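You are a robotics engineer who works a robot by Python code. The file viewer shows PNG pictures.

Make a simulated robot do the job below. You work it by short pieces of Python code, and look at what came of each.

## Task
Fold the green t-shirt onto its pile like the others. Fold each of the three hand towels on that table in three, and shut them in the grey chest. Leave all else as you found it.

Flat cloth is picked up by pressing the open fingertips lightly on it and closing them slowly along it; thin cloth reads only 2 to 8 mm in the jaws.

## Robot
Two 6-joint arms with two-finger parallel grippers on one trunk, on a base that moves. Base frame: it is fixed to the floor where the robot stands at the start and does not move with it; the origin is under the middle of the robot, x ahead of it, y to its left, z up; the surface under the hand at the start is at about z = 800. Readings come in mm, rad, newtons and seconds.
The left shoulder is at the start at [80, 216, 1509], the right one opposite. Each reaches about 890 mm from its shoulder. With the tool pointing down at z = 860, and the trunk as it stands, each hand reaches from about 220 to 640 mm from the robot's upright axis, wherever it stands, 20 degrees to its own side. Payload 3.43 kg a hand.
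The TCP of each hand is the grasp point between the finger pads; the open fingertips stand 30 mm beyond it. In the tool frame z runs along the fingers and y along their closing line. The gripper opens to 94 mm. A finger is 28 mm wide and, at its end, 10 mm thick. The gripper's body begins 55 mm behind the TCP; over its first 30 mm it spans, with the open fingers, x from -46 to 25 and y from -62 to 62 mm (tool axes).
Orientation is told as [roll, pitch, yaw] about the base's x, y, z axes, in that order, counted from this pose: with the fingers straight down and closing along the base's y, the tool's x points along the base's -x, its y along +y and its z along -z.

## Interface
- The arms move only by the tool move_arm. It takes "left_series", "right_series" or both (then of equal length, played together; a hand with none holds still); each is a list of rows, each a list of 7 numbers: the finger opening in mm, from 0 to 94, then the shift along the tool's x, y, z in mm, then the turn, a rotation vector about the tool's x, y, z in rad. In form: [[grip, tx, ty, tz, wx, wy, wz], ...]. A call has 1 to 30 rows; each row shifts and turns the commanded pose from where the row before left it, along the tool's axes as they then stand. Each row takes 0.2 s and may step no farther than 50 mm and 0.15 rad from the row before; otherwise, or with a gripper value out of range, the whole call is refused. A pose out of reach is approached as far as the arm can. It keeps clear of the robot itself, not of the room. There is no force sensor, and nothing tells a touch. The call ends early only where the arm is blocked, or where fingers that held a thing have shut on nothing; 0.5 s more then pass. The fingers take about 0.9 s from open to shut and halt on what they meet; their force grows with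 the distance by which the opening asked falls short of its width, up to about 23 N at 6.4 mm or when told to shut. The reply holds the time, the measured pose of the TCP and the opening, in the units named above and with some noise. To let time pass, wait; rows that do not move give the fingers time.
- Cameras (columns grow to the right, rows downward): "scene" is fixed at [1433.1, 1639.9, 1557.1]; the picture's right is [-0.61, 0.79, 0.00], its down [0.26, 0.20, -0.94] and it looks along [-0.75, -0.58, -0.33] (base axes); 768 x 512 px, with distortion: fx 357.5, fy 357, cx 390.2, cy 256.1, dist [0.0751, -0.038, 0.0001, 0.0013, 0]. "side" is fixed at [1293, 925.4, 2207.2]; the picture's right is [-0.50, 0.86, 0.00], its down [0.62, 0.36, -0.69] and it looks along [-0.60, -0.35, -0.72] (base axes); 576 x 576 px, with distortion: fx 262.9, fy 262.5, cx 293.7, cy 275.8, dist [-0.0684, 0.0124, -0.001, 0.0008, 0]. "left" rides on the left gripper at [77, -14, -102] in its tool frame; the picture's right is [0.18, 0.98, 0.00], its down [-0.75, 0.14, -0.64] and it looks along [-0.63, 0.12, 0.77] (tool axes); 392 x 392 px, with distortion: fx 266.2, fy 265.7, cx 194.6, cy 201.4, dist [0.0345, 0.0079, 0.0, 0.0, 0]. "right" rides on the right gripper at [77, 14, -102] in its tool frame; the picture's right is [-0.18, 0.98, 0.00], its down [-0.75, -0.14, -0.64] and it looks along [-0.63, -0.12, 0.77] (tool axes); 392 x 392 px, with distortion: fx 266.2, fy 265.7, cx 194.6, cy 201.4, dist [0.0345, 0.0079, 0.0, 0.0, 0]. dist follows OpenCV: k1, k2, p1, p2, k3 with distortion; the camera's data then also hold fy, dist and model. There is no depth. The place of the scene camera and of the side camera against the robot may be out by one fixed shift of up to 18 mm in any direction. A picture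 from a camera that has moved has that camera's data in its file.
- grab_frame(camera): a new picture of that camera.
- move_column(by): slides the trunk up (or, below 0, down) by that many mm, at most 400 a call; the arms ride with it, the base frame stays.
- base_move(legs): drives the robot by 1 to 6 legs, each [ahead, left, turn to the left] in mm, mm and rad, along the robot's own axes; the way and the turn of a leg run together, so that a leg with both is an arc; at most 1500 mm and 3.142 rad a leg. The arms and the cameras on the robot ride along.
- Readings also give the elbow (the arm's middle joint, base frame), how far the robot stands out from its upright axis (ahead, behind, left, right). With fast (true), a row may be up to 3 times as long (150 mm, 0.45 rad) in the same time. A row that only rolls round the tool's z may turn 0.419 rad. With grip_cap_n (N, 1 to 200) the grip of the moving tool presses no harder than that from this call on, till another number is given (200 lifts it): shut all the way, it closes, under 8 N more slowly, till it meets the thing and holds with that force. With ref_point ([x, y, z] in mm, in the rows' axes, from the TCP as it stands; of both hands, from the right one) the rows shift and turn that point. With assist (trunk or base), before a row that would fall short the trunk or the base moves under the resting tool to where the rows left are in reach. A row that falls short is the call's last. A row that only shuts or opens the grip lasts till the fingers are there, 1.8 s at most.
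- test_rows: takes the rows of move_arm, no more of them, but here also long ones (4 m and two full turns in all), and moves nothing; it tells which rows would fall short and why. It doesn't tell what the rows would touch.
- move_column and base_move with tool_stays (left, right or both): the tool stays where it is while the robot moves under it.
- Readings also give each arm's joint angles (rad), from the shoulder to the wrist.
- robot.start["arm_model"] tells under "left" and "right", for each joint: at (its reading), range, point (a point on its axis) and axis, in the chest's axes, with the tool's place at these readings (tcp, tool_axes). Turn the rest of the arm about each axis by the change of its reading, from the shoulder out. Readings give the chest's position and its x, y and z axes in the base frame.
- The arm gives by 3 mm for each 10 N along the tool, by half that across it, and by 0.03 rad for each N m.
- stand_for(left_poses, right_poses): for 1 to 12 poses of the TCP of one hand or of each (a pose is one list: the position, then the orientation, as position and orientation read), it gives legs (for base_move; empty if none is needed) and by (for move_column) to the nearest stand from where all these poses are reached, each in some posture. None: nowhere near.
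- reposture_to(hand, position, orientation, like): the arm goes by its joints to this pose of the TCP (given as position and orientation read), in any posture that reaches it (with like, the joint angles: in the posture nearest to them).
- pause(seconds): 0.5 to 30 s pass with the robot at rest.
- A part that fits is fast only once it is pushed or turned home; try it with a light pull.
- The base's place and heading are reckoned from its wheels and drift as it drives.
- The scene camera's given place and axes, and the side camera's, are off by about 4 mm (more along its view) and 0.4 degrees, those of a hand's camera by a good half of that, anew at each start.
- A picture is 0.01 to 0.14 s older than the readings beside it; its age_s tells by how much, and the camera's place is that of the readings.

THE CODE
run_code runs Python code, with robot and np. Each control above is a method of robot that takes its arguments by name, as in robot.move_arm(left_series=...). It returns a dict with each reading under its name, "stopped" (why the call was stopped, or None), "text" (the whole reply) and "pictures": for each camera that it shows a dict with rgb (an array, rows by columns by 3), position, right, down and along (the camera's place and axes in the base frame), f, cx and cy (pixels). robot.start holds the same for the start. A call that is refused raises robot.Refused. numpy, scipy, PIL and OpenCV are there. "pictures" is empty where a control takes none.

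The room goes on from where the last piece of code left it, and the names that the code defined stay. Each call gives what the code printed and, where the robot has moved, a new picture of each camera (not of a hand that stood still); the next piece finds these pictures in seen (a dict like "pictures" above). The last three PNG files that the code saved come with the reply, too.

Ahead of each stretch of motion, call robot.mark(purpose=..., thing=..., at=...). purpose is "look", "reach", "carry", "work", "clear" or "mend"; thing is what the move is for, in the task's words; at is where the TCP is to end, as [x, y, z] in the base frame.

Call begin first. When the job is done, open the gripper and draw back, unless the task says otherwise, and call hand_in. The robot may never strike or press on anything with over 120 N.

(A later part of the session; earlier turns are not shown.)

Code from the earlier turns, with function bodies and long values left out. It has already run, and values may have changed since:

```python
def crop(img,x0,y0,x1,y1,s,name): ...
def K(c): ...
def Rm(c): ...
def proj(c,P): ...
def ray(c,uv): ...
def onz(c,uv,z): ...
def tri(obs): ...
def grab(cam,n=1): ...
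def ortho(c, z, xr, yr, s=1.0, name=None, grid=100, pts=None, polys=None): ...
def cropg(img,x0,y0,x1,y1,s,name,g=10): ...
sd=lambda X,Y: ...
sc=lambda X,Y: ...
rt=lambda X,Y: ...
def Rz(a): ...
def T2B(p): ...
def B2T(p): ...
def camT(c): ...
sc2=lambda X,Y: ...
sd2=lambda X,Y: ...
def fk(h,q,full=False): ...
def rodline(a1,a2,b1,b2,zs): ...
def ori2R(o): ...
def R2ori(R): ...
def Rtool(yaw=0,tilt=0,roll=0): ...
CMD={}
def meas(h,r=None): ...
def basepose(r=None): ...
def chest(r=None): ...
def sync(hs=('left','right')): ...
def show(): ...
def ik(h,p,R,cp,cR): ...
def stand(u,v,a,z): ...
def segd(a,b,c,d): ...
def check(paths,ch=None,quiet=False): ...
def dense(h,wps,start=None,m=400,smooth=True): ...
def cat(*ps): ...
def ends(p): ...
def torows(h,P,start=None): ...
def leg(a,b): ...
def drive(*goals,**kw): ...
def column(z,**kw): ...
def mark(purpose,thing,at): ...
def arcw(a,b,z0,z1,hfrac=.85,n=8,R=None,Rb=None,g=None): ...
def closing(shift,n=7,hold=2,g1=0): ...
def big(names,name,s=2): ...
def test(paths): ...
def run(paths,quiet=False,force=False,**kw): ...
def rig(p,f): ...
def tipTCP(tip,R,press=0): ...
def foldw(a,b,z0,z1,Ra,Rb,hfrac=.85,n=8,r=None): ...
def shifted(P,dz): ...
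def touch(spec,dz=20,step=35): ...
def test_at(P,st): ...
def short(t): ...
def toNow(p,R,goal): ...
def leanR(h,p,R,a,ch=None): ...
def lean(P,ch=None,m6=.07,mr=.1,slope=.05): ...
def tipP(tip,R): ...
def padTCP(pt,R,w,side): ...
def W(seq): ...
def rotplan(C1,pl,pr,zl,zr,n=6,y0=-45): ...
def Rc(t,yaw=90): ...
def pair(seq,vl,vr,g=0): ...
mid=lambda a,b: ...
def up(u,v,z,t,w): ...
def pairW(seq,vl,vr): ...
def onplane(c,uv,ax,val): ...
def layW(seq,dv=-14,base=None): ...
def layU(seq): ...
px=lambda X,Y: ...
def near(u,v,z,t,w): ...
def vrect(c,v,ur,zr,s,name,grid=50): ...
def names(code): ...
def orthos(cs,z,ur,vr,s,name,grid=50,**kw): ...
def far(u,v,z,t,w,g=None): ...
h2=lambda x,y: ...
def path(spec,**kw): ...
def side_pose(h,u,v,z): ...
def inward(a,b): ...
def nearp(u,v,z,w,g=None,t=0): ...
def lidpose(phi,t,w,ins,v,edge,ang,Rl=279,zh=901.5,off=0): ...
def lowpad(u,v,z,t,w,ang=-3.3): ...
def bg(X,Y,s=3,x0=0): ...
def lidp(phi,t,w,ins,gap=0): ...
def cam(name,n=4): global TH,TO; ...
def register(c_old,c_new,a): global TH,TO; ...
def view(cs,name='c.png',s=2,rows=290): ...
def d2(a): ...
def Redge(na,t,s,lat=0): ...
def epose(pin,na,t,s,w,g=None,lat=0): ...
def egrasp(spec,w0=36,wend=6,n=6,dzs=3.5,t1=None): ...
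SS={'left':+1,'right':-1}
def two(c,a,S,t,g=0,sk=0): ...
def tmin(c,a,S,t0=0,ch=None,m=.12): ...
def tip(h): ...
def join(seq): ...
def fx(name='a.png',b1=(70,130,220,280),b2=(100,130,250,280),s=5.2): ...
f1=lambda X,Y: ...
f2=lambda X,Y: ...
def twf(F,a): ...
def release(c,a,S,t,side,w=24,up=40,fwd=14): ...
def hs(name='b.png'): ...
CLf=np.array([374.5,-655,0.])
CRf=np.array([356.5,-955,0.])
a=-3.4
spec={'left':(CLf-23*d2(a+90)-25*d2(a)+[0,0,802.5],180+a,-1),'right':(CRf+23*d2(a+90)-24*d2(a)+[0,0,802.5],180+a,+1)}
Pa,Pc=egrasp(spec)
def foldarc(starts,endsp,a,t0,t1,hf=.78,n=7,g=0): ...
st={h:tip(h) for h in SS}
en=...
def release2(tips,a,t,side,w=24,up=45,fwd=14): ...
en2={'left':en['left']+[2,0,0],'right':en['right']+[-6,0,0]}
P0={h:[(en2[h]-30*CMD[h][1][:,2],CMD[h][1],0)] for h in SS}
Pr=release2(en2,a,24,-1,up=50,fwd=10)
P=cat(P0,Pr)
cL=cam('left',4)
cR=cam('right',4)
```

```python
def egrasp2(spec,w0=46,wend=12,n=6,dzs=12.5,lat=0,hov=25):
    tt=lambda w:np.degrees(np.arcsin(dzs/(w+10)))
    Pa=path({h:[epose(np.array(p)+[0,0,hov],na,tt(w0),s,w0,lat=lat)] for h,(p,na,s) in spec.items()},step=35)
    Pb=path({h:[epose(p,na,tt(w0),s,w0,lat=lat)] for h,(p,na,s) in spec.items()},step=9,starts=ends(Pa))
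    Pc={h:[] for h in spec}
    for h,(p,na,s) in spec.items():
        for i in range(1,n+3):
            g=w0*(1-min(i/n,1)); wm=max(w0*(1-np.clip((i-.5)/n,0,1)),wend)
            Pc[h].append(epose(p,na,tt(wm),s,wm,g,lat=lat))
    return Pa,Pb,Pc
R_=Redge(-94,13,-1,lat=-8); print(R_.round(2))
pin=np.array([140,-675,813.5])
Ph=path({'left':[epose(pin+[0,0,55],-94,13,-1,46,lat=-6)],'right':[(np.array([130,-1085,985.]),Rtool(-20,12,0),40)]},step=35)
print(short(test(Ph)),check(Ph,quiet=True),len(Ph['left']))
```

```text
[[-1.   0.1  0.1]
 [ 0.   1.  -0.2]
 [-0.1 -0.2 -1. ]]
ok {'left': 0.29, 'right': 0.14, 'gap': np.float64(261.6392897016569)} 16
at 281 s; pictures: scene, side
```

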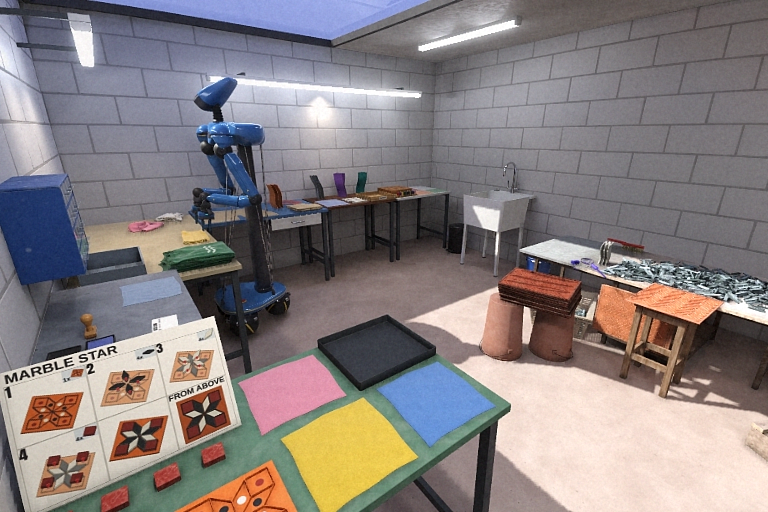

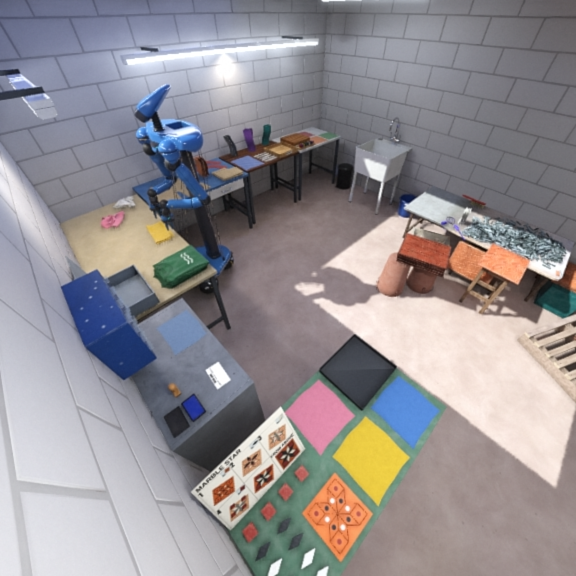

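```python
mark('reach','yellow hand towel',Ph['left'][-1][0]+[0,0,-55]); run(Ph)
cL=cam('left',4); cR=cam('right',4)
ortho(cL,810,(20,260),(-780,-580),3,'b.png',25)
view([cL,cR])
```

```text
t 284.3 stopped None base [-197.4 -798.4] -1.0 chest z 1420.2
  left [ 138.5 -645.6  892.2] rpy [-12.9  -5.9  -2.6] w 44.2 err [-0.4  0.1 -0.2] q [-0.06, -0.33, 0.0, 2.1, 0.22, -1.66, 0.04]
  right [  129.7 -1085.2   985.9] rpy [  0.1 -11.9 -20. ] w 40.6 err [-0.3 -0.2  0.9] q [0.26, -0.31, 0.0, 2.4, -0.02, -1.87, 0.08]
at 284 s; pictures: scene, right, left, side, b.png, c.png
```

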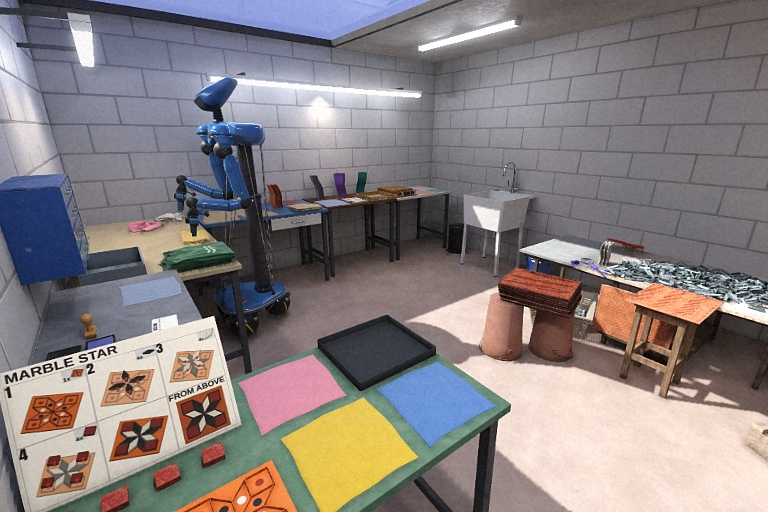

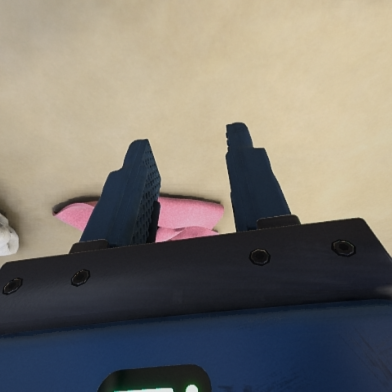

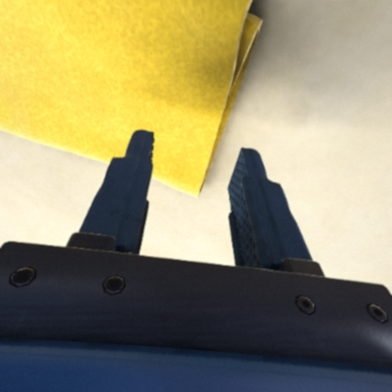

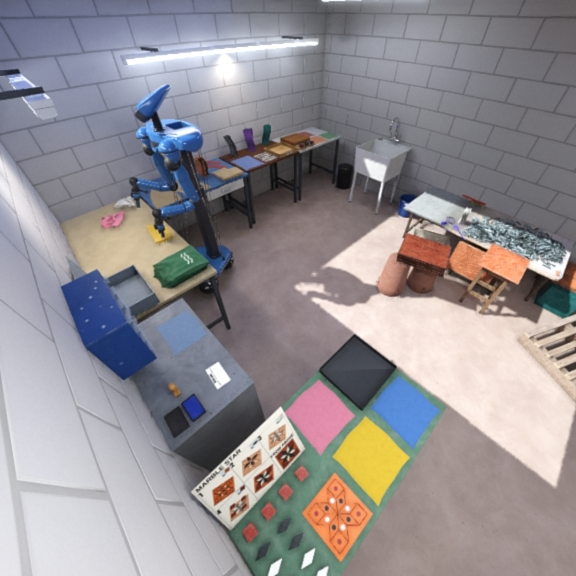

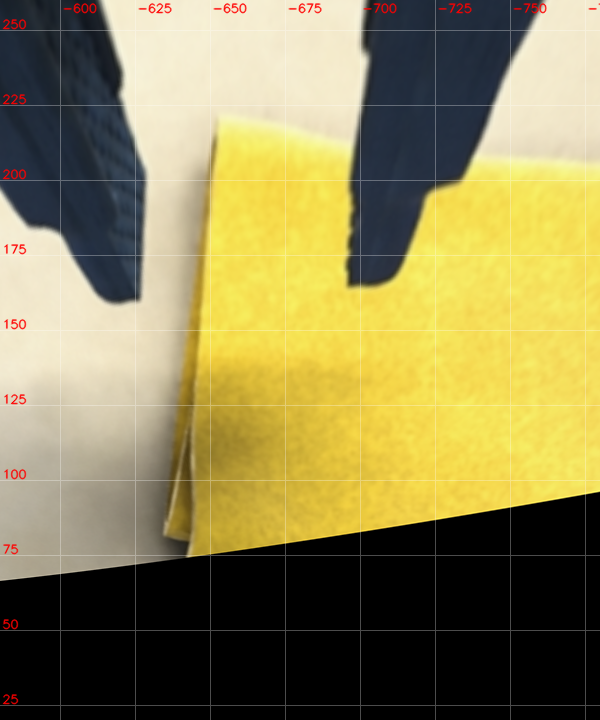

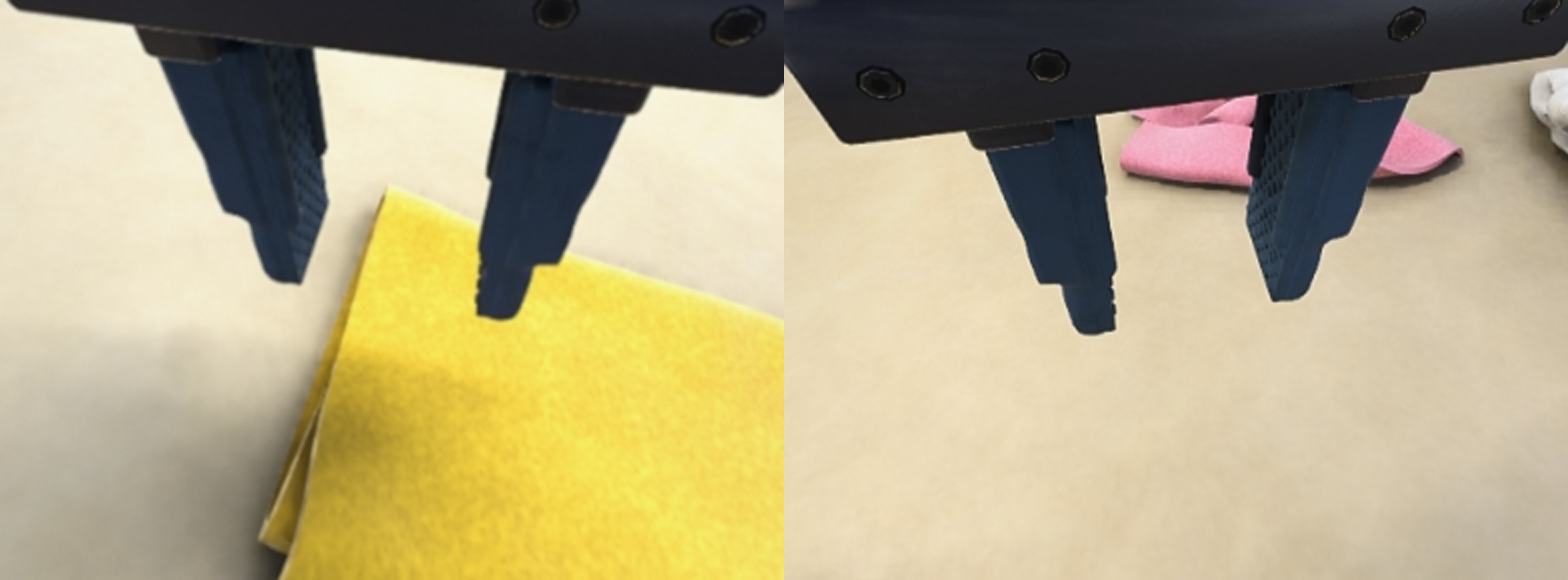

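```python
Pa,Pb,Pc=egrasp2({'left':(np.array([140,-677,811.5]),-95,-1)},w0=46,wend=12,dzs=10.5,lat=-6,hov=22)
run(cat(Pa,Pb)); big(['left'],'a.png'); run(Pc)
big(['left'],'b.png'); hs()
```

```text
t 285.5 stopped None base [-197.4 -798.4] -1.0 chest z 1420.2
  left [ 139.  -648.6  836.9] rpy [-11.1  -5.9  -3.9] w 44.2 err [-0.3  0.1  0.4] q [-0.09, -0.33, 0.0, 1.92, 0.19, -1.49, 0.02]
  right [  129.5 -1085.    985.6] rpy [ -0.  -11.9 -19.9] w 40.6 err [-0.5 -0.   0.6] q [0.25, -0.32, 0.0, 2.4, -0.02, -1.87, 0.08]
t 287.6 stopped None base [-197.4 -798.4] -1.0 chest z 1420.2
  left [ 138.3 -657.   835.8] rpy [-28.9  -5.1  -2.2] w 13.2 err [-0.2  0.3  0.9] q [0.12, -0.3, 0.0, 1.84, 0.51, -1.53, -0.18]
  right [  129.6 -1085.    985.6] rpy [ -0.  -11.9 -19.9] w 40.6 err [-0.4  0.   0.6] q [0.25, -0.32, 0.0, 2.4, -0.02, -1.87, 0.08]
at 288 s; pictures: scene, left, side, a.png, b.png
```

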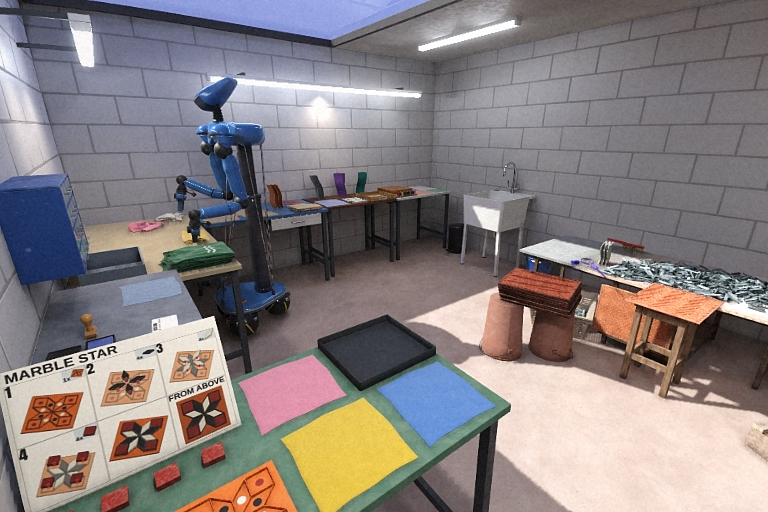

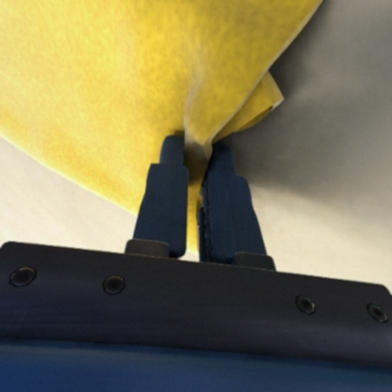

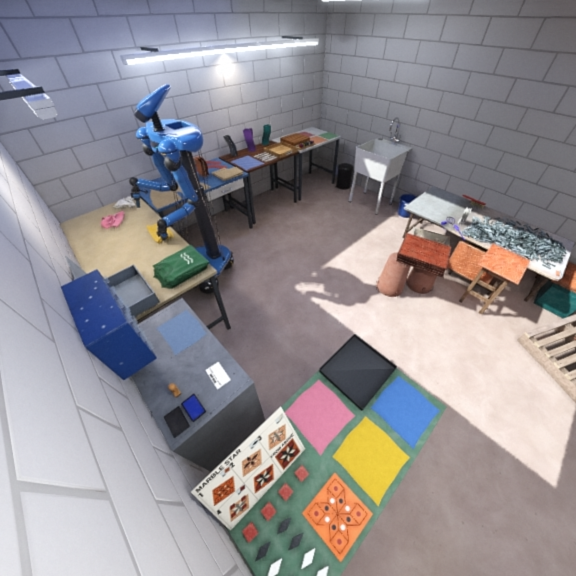

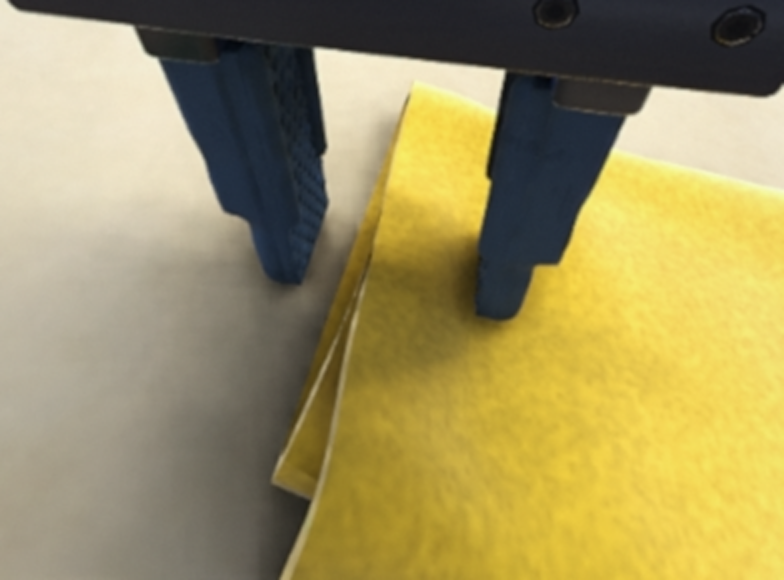

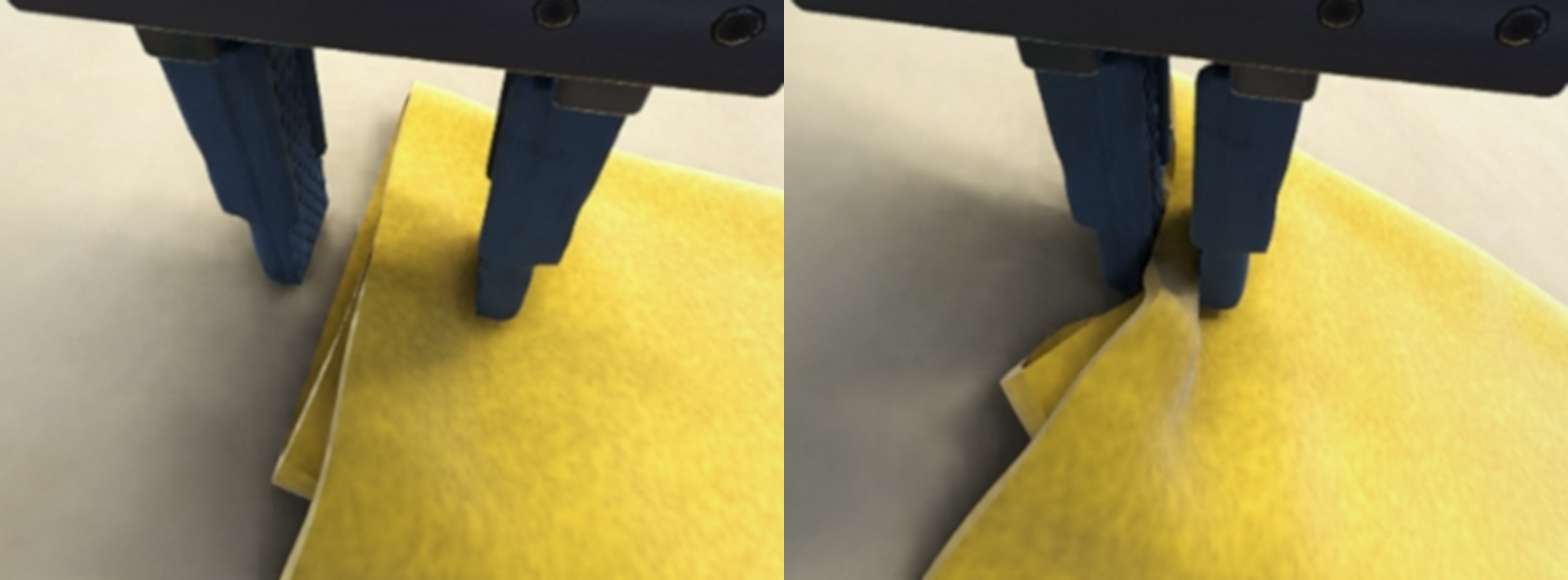

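```python
def hp(c,na,t,lat,g=0,s=-1):
    R=Redge(na,t,s,lat); return (np.array(c,float)-30*R[:,2],R,g)
print(tip('left'))
P=path({'left':[hp((141,-676,835),-95,24,-6),hp((150,-700,895),-95,14,-6)]},step=24)
mark('carry','yellow hand towel',(588,-335,870)); run(P)
big(['left'],'c.png'); cs=cam('side',8); cc=cam('scene',8); fx(b1=(110,190,200,280),b2=(150,180,240,270),s=8.6)
```

```text
[ 140.5 -671.7  808.6]
t 289.3 stopped None base [-197.4 -798.4] -1.0 chest z 1420.2
  left [ 147.2 -692.8  924.5] rpy [-14.1  -5.7  -3.3] w 12.9 err [-0.3 -0.2  0.6] q [-0.22, -0.27, 0.0, 2.15, 0.23, -1.73, 0.22]
  right [  129.7 -1085.1   985.5] rpy [ -0.  -11.9 -19.9] w 40.6 err [-0.3 -0.1  0.5] q [0.25, -0.32, 0.0, 2.4, -0.02, -1.87, 0.08]
at 289 s; pictures: scene, left, side, c.png, a.png
```

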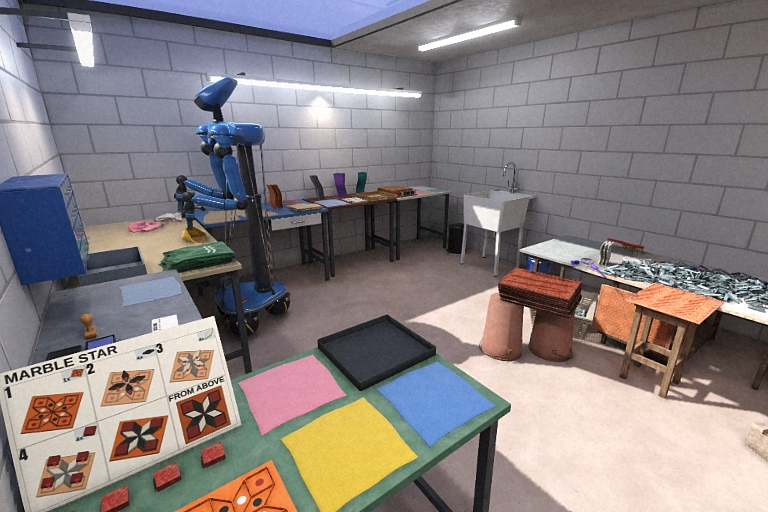

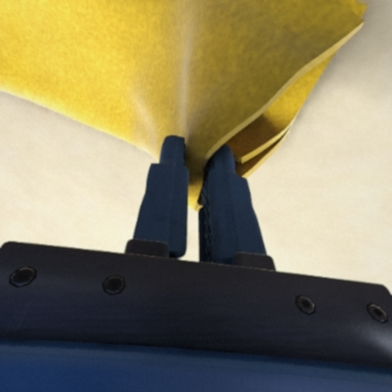

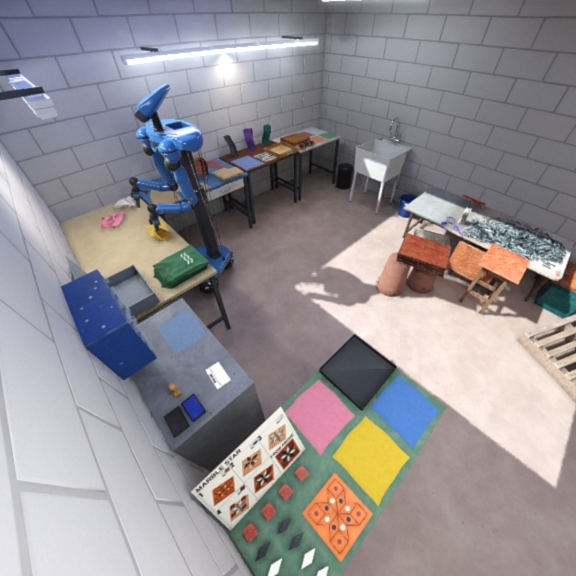

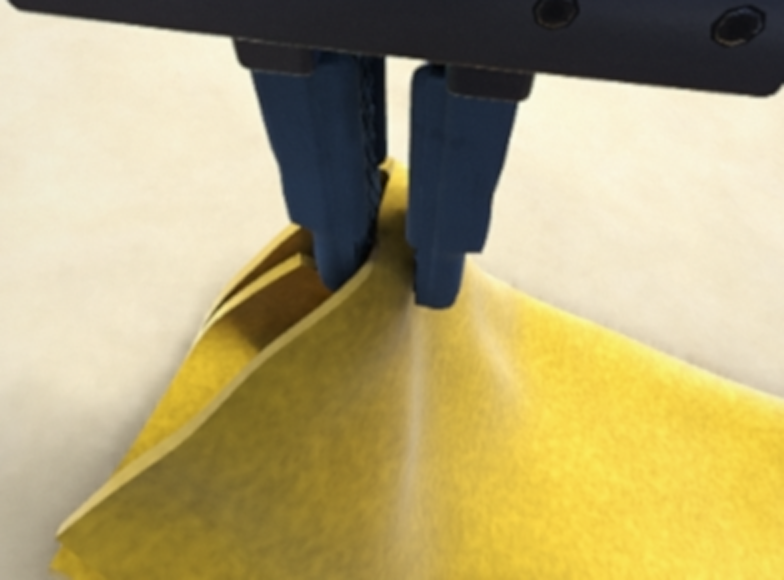

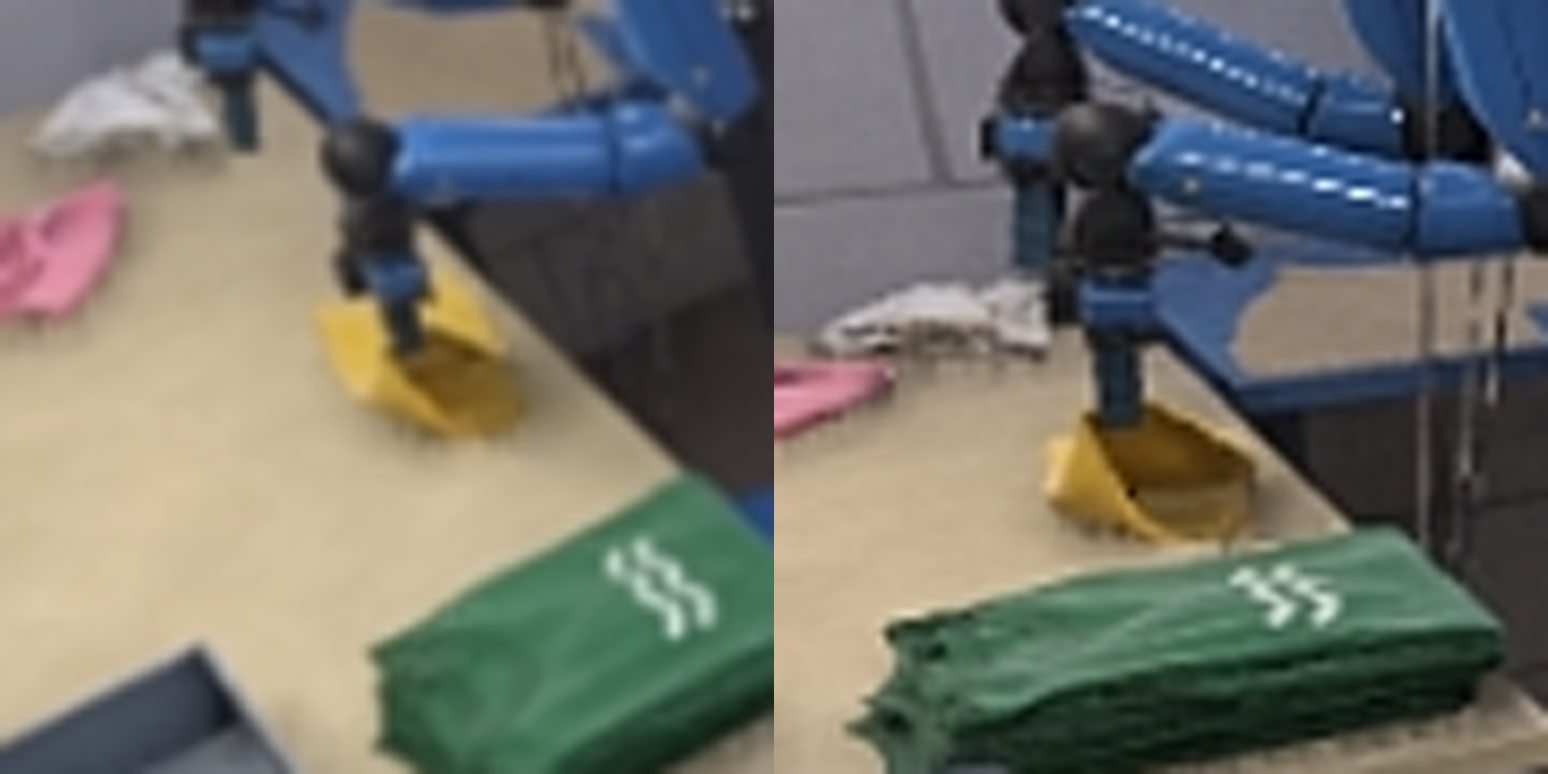

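```python
P=path({'left':[hp((163,-682,850),-95,20,-4),hp((158,-672,820),-95,24,-3)]},step=22)
pinp=np.array([158,-678,822.])
Po={'left':[epose(pinp+[0,0,dz],-95,t,-1,w,g,lat=-3) for dz,t,w,g in((0,21,16,24),(1,17,28,38),(2,14,38,38))]}
Pu=path({'left':[epose(pinp+[0,10,8],-95,10,-1,38),epose(pinp+[4,8,55],-95,5,-1,38)]},starts=ends(Po),step=22)
mark('mend','yellow hand towel',P['left'][-1][0]); run(cat(P,Po,Pu))
cL=cam('left',4); view([cL]); cs=cam('side',8); cc=cam('scene',8); fx(b1=(110,190,200,280),b2=(150,180,240,270),s=8.6)
ortho(cL,812,(20,280),(-850,-580),2.5,'b.png',25)
```

```text
t 292.2 stopped None base [-197.4 -798.4] -1.0 chest z 1420.2
  left [ 163.8 -649.2  905.5] rpy [-5.   0.3 -4.9] w 38.0 err [-0.1 -0.7  0.3] q [-0.16, -0.18, 0.0, 2.04, 0.09, -1.85, 0.11]
  right [  129.7 -1085.1   985.5] rpy [ -0.  -11.9 -19.9] w 40.6 err [-0.3 -0.1  0.5] q [0.25, -0.32, 0.0, 2.4, -0.02, -1.87, 0.08]
at 292 s; pictures: scene, left, side, c.png, a.png, b.png
```

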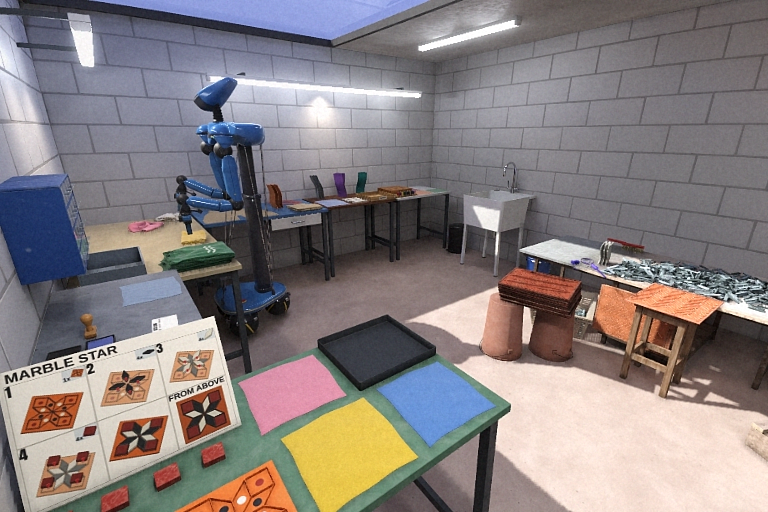

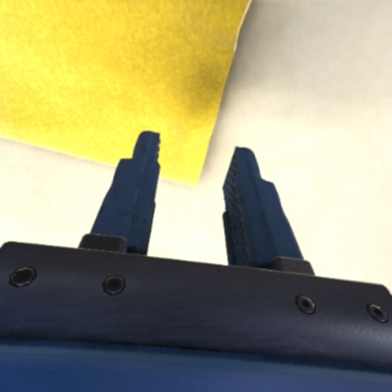

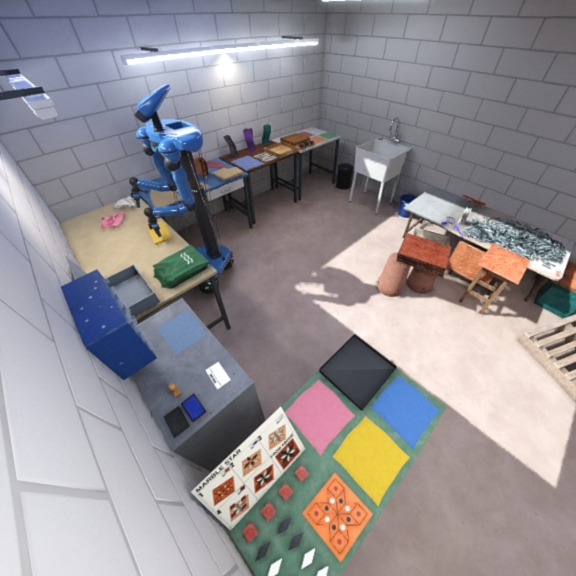

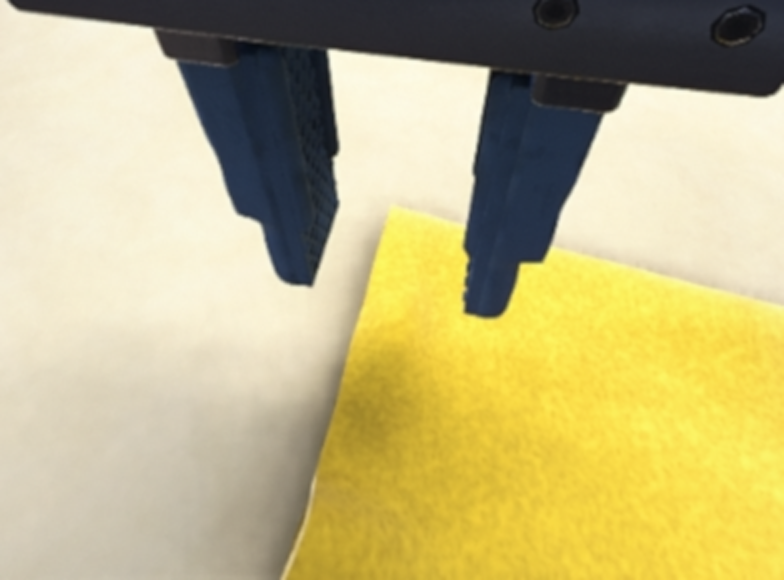

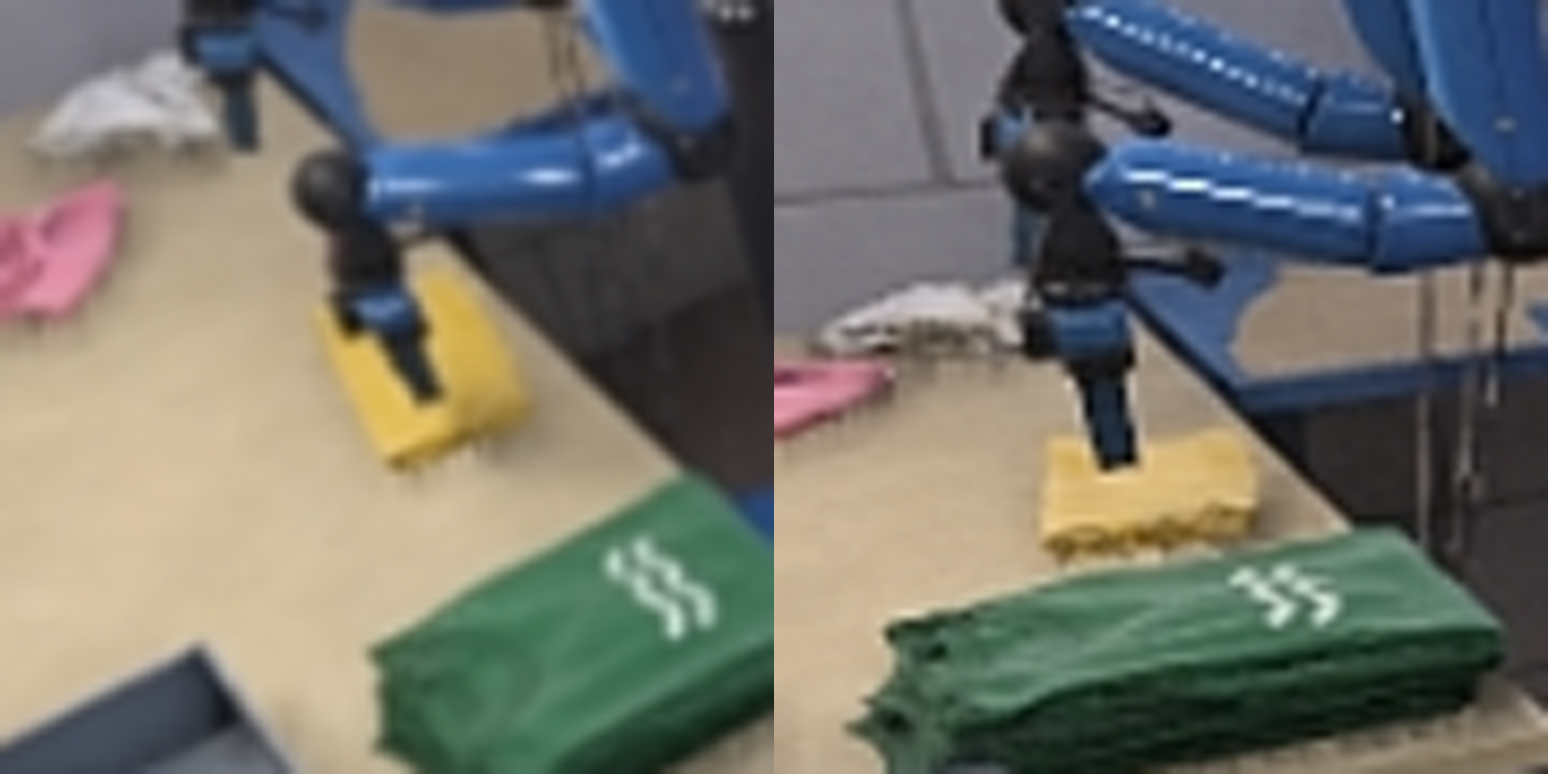

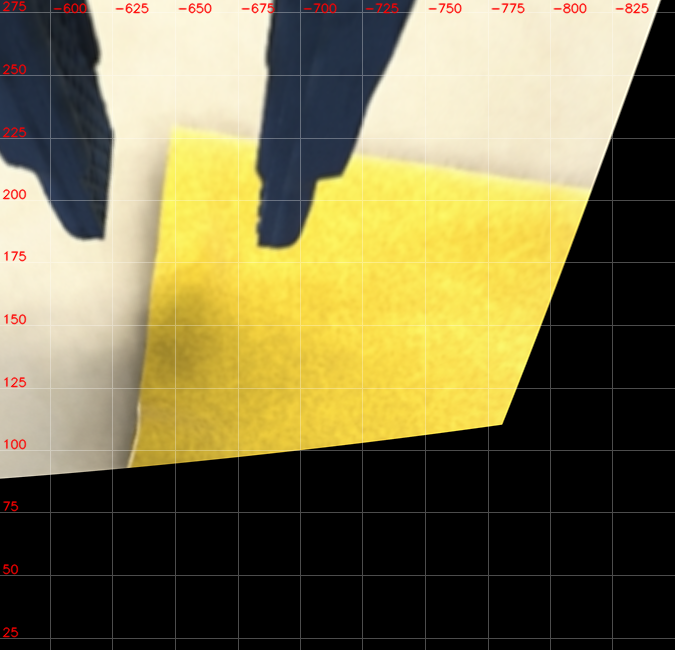

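```python
a=-8.3; Fc=np.array([206,-797,0.])
pin=Fc-36*d2(a)+[0,0,810.5]
Ph=path({'left':[epose(pin+[0,0,60],180+a,11,-1,50)]},step=30)
print(short(test(Ph)),check(Ph,quiet=True),len(Ph['left']))
mark('reach','yellow hand towel',Ph['left'][-1][0]+[0,0,-60]); run(Ph)
cL=cam('left',4); view([cL]); ortho(cL,812,(20,280),(-1000,-700),2.5,'b.png',25)
cs=cam('side',10); ortho(cs,812,(-20,300),(-1020,-580),2,'a.png',50)
```

```text
ok {'left': 0.06} 14
t 295.5 stopped None base [-197.4 -798.4] -1.0 chest z 1420.2
  left [ 199.9 -796.5  894.5] rpy [-11.2   0.  -98.5] w 48.8 err [-0.4 -0.3 -0.7] q [-0.54, 0.17, 0.0, 1.6, 0.08, -1.95, -1.14]
  right [  129.7 -1085.1   985.5] rpy [ -0.  -11.9 -19.9] w 40.6 err [-0.3 -0.1  0.5] q [0.25, -0.32, 0.0, 2.4, -0.02, -1.87, 0.08]
at 295 s; pictures: scene, left, side, c.png, b.png, a.png
```

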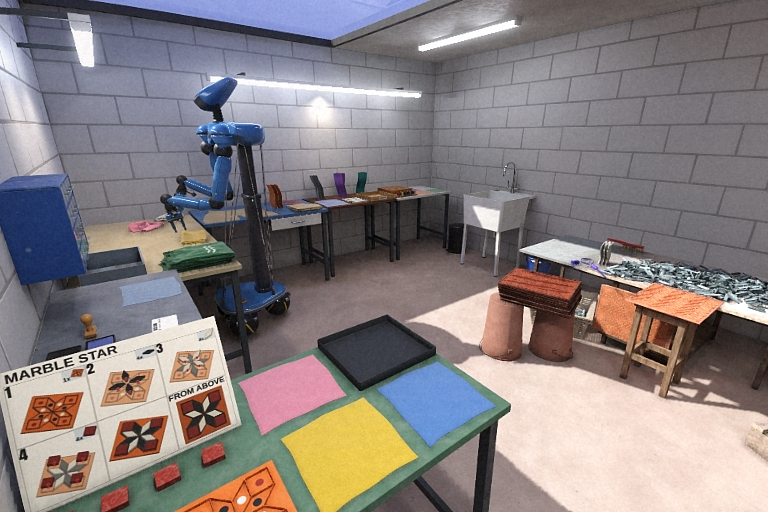

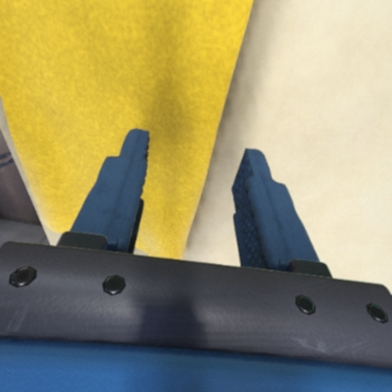

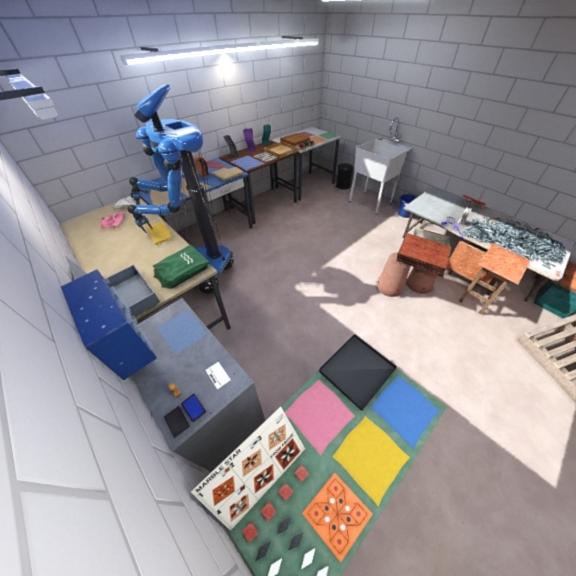

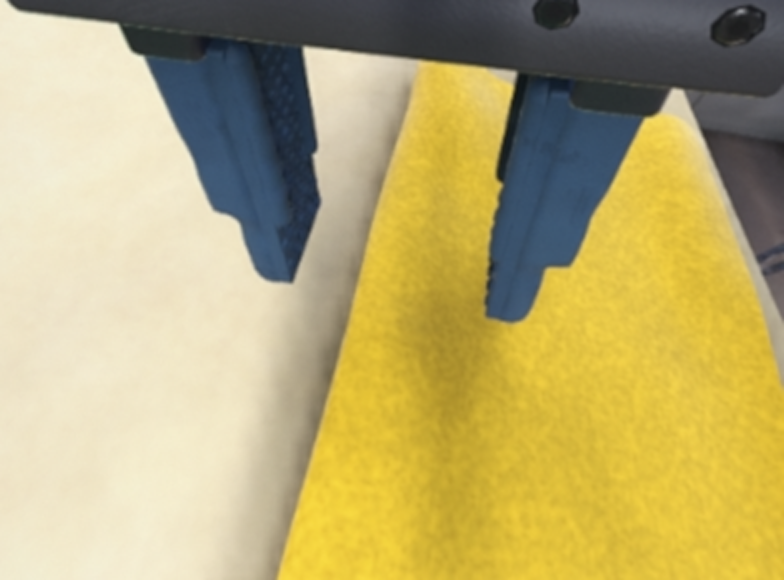

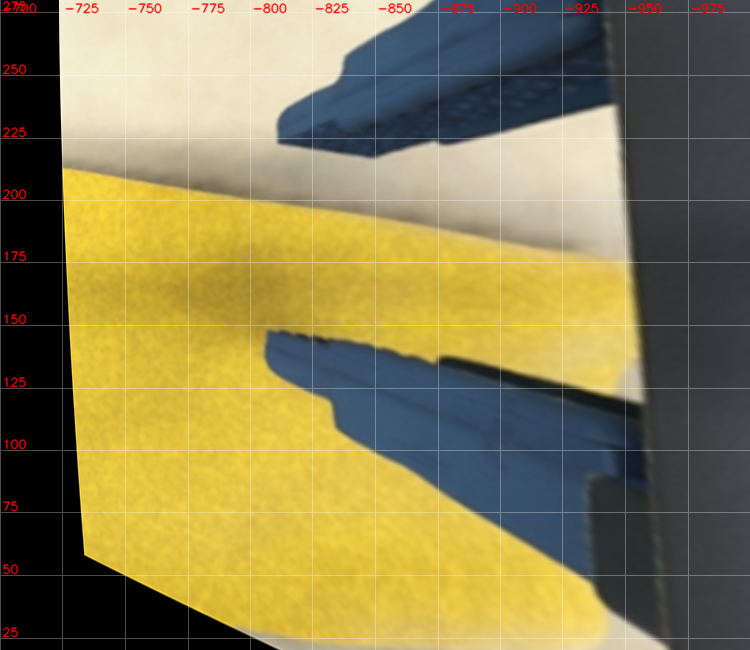

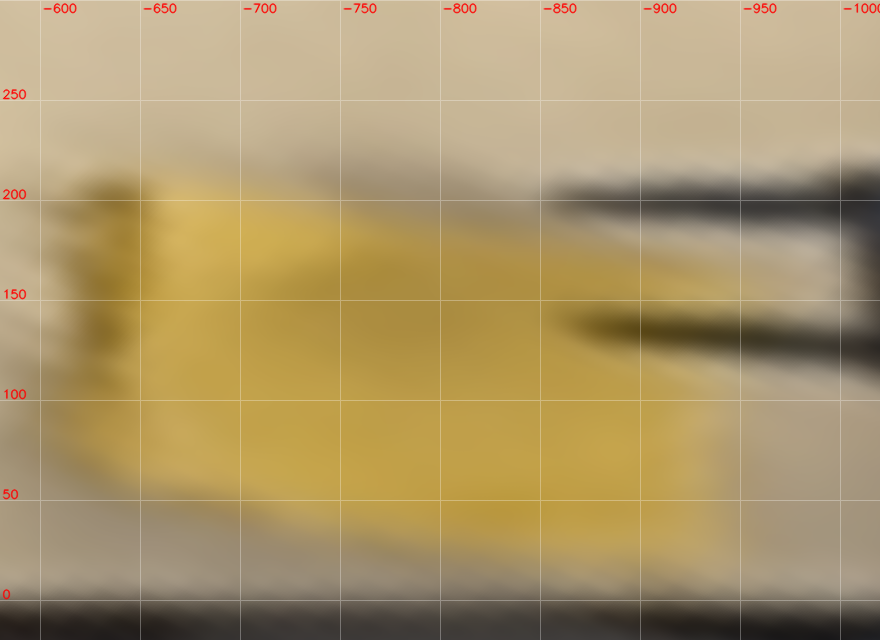

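```python
a=-9; Fc=np.array([200.5,-800,0.]); pin=Fc-36*d2(a)+[0,0,809]
Pa,Pb,Pc=egrasp2({'left':(pin,180+a,-1)},w0=48,wend=14,dzs=9.5,hov=25)
print(short(test(cat(Pa,Pb,Pc))),check(cat(Pa,Pb,Pc),quiet=True))
run(cat(Pa,Pb)); big(['left'],'a.png'); run(Pc)
big(['left'],'b.png'); hs()
```

```text
ok {'left': 0.12}
t 296.9 stopped None base [-197.4 -798.4] -1.0 chest z 1420.3
  left [ 193.2 -799.   835.7] rpy [ -9.5   0.2 -99. ] w 49.2 err [ 0.  -0.2  1. ] q [-0.56, 0.15, 0.0, 1.45, 0.07, -1.75, -1.14]
  right [  129.5 -1085.1   985.7] rpy [ -0.  -11.9 -19.9] w 40.6 err [-0.5 -0.1  0.7] q [0.25, -0.32, 0.0, 2.4, -0.02, -1.87, 0.08]
t 298.9 stopped None base [-197.4 -798.4] -1.0 chest z 1420.2
  left [ 184.1 -797.9  834.9] rpy [-23.4   0.2 -98.8] w 12.9 err [ 1.1 -0.7  1.1] q [-0.53, 0.26, 0.0, 1.25, 0.16, -1.89, -1.16]
  right [  129.6 -1085.1   985.5] rpy [  0.1 -11.9 -19.9] w 40.6 err [-0.4 -0.1  0.5] q [0.25, -0.32, 0.0, 2.4, -0.02, -1.87, 0.08]
at 299 s; pictures: scene, left, side, a.png, b.png
```

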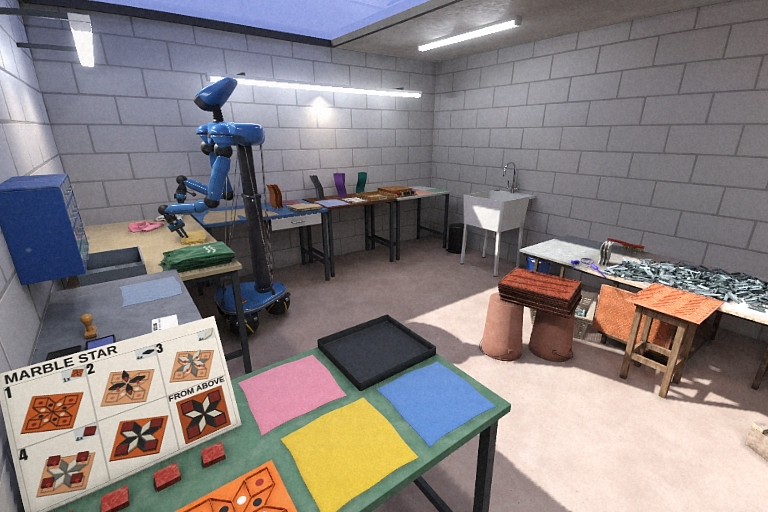

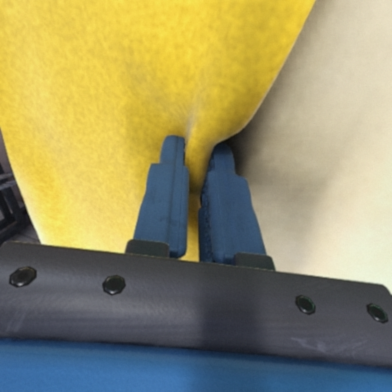

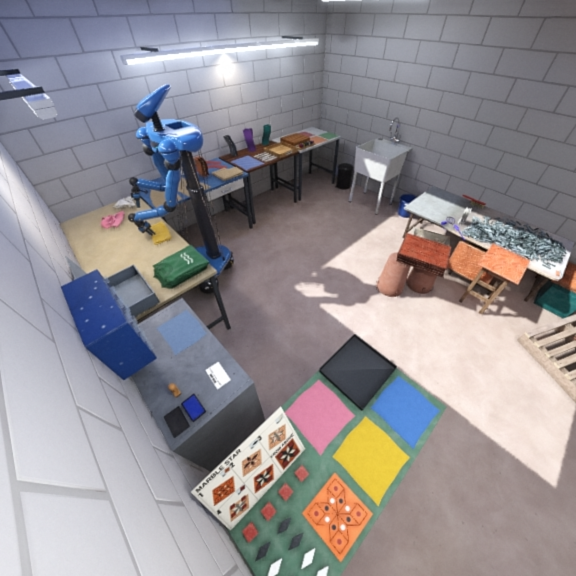

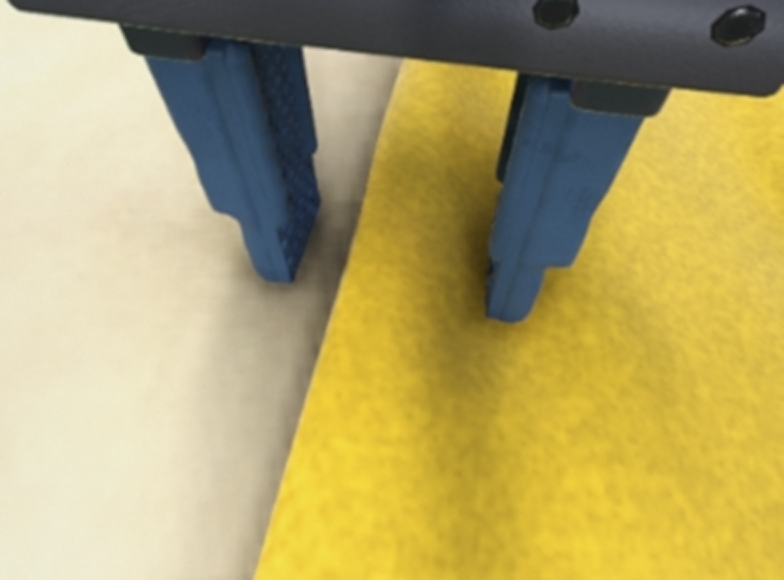

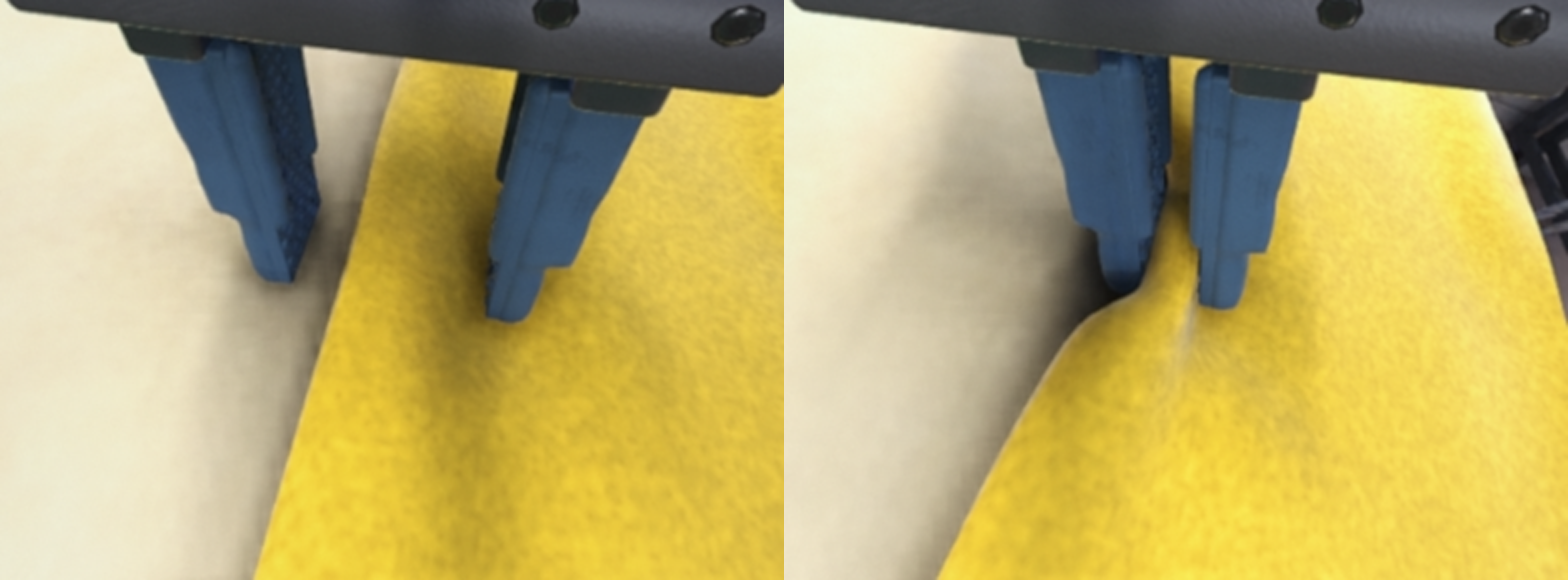

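```python
print(tip('left'))
def hq(c,a,t,g=0): # left hand, closing along a, fingers leaning t toward a
    R=Redge(a,t,+1); return (np.array(c,float)-30*R[:,2],R,g)
P=path({'left':[hq((174,-797,835),a,-18),hq((195,-798,900),a,-4),hq((235,-795,975),a,12)]},step=26)
print(short(test(P)),check(P,quiet=True))
mark('carry','yellow hand towel',(545,-213,870)); run(P)
big(['left'],'c.png'); cs=cam('side',8); cc=cam('scene',8); fx(b1=(100,180,190,270),b2=(135,170,225,260),s=8.6)
```

```text
[ 171.3 -795.4  806.2]
ok {'left': 0.04}
t 300.9 stopped None base [-197.4 -798.4] -1.0 chest z 1420.2
  left [ 229.1 -793.9 1004.2] rpy [ 11.9   0.  -99.2] w 12.5 err [ 0.3  0.2 -0.1] q [-0.58, 0.11, 0.0, 2.03, -0.09, -1.95, -1.18]
  right [  129.8 -1085.1   985.5] rpy [ -0.  -11.9 -19.9] w 40.6 err [-0.2 -0.1  0.5] q [0.25, -0.32, 0.0, 2.4, -0.02, -1.87, 0.08]
at 302 s; pictures: scene, left, side, c.png, a.png
```

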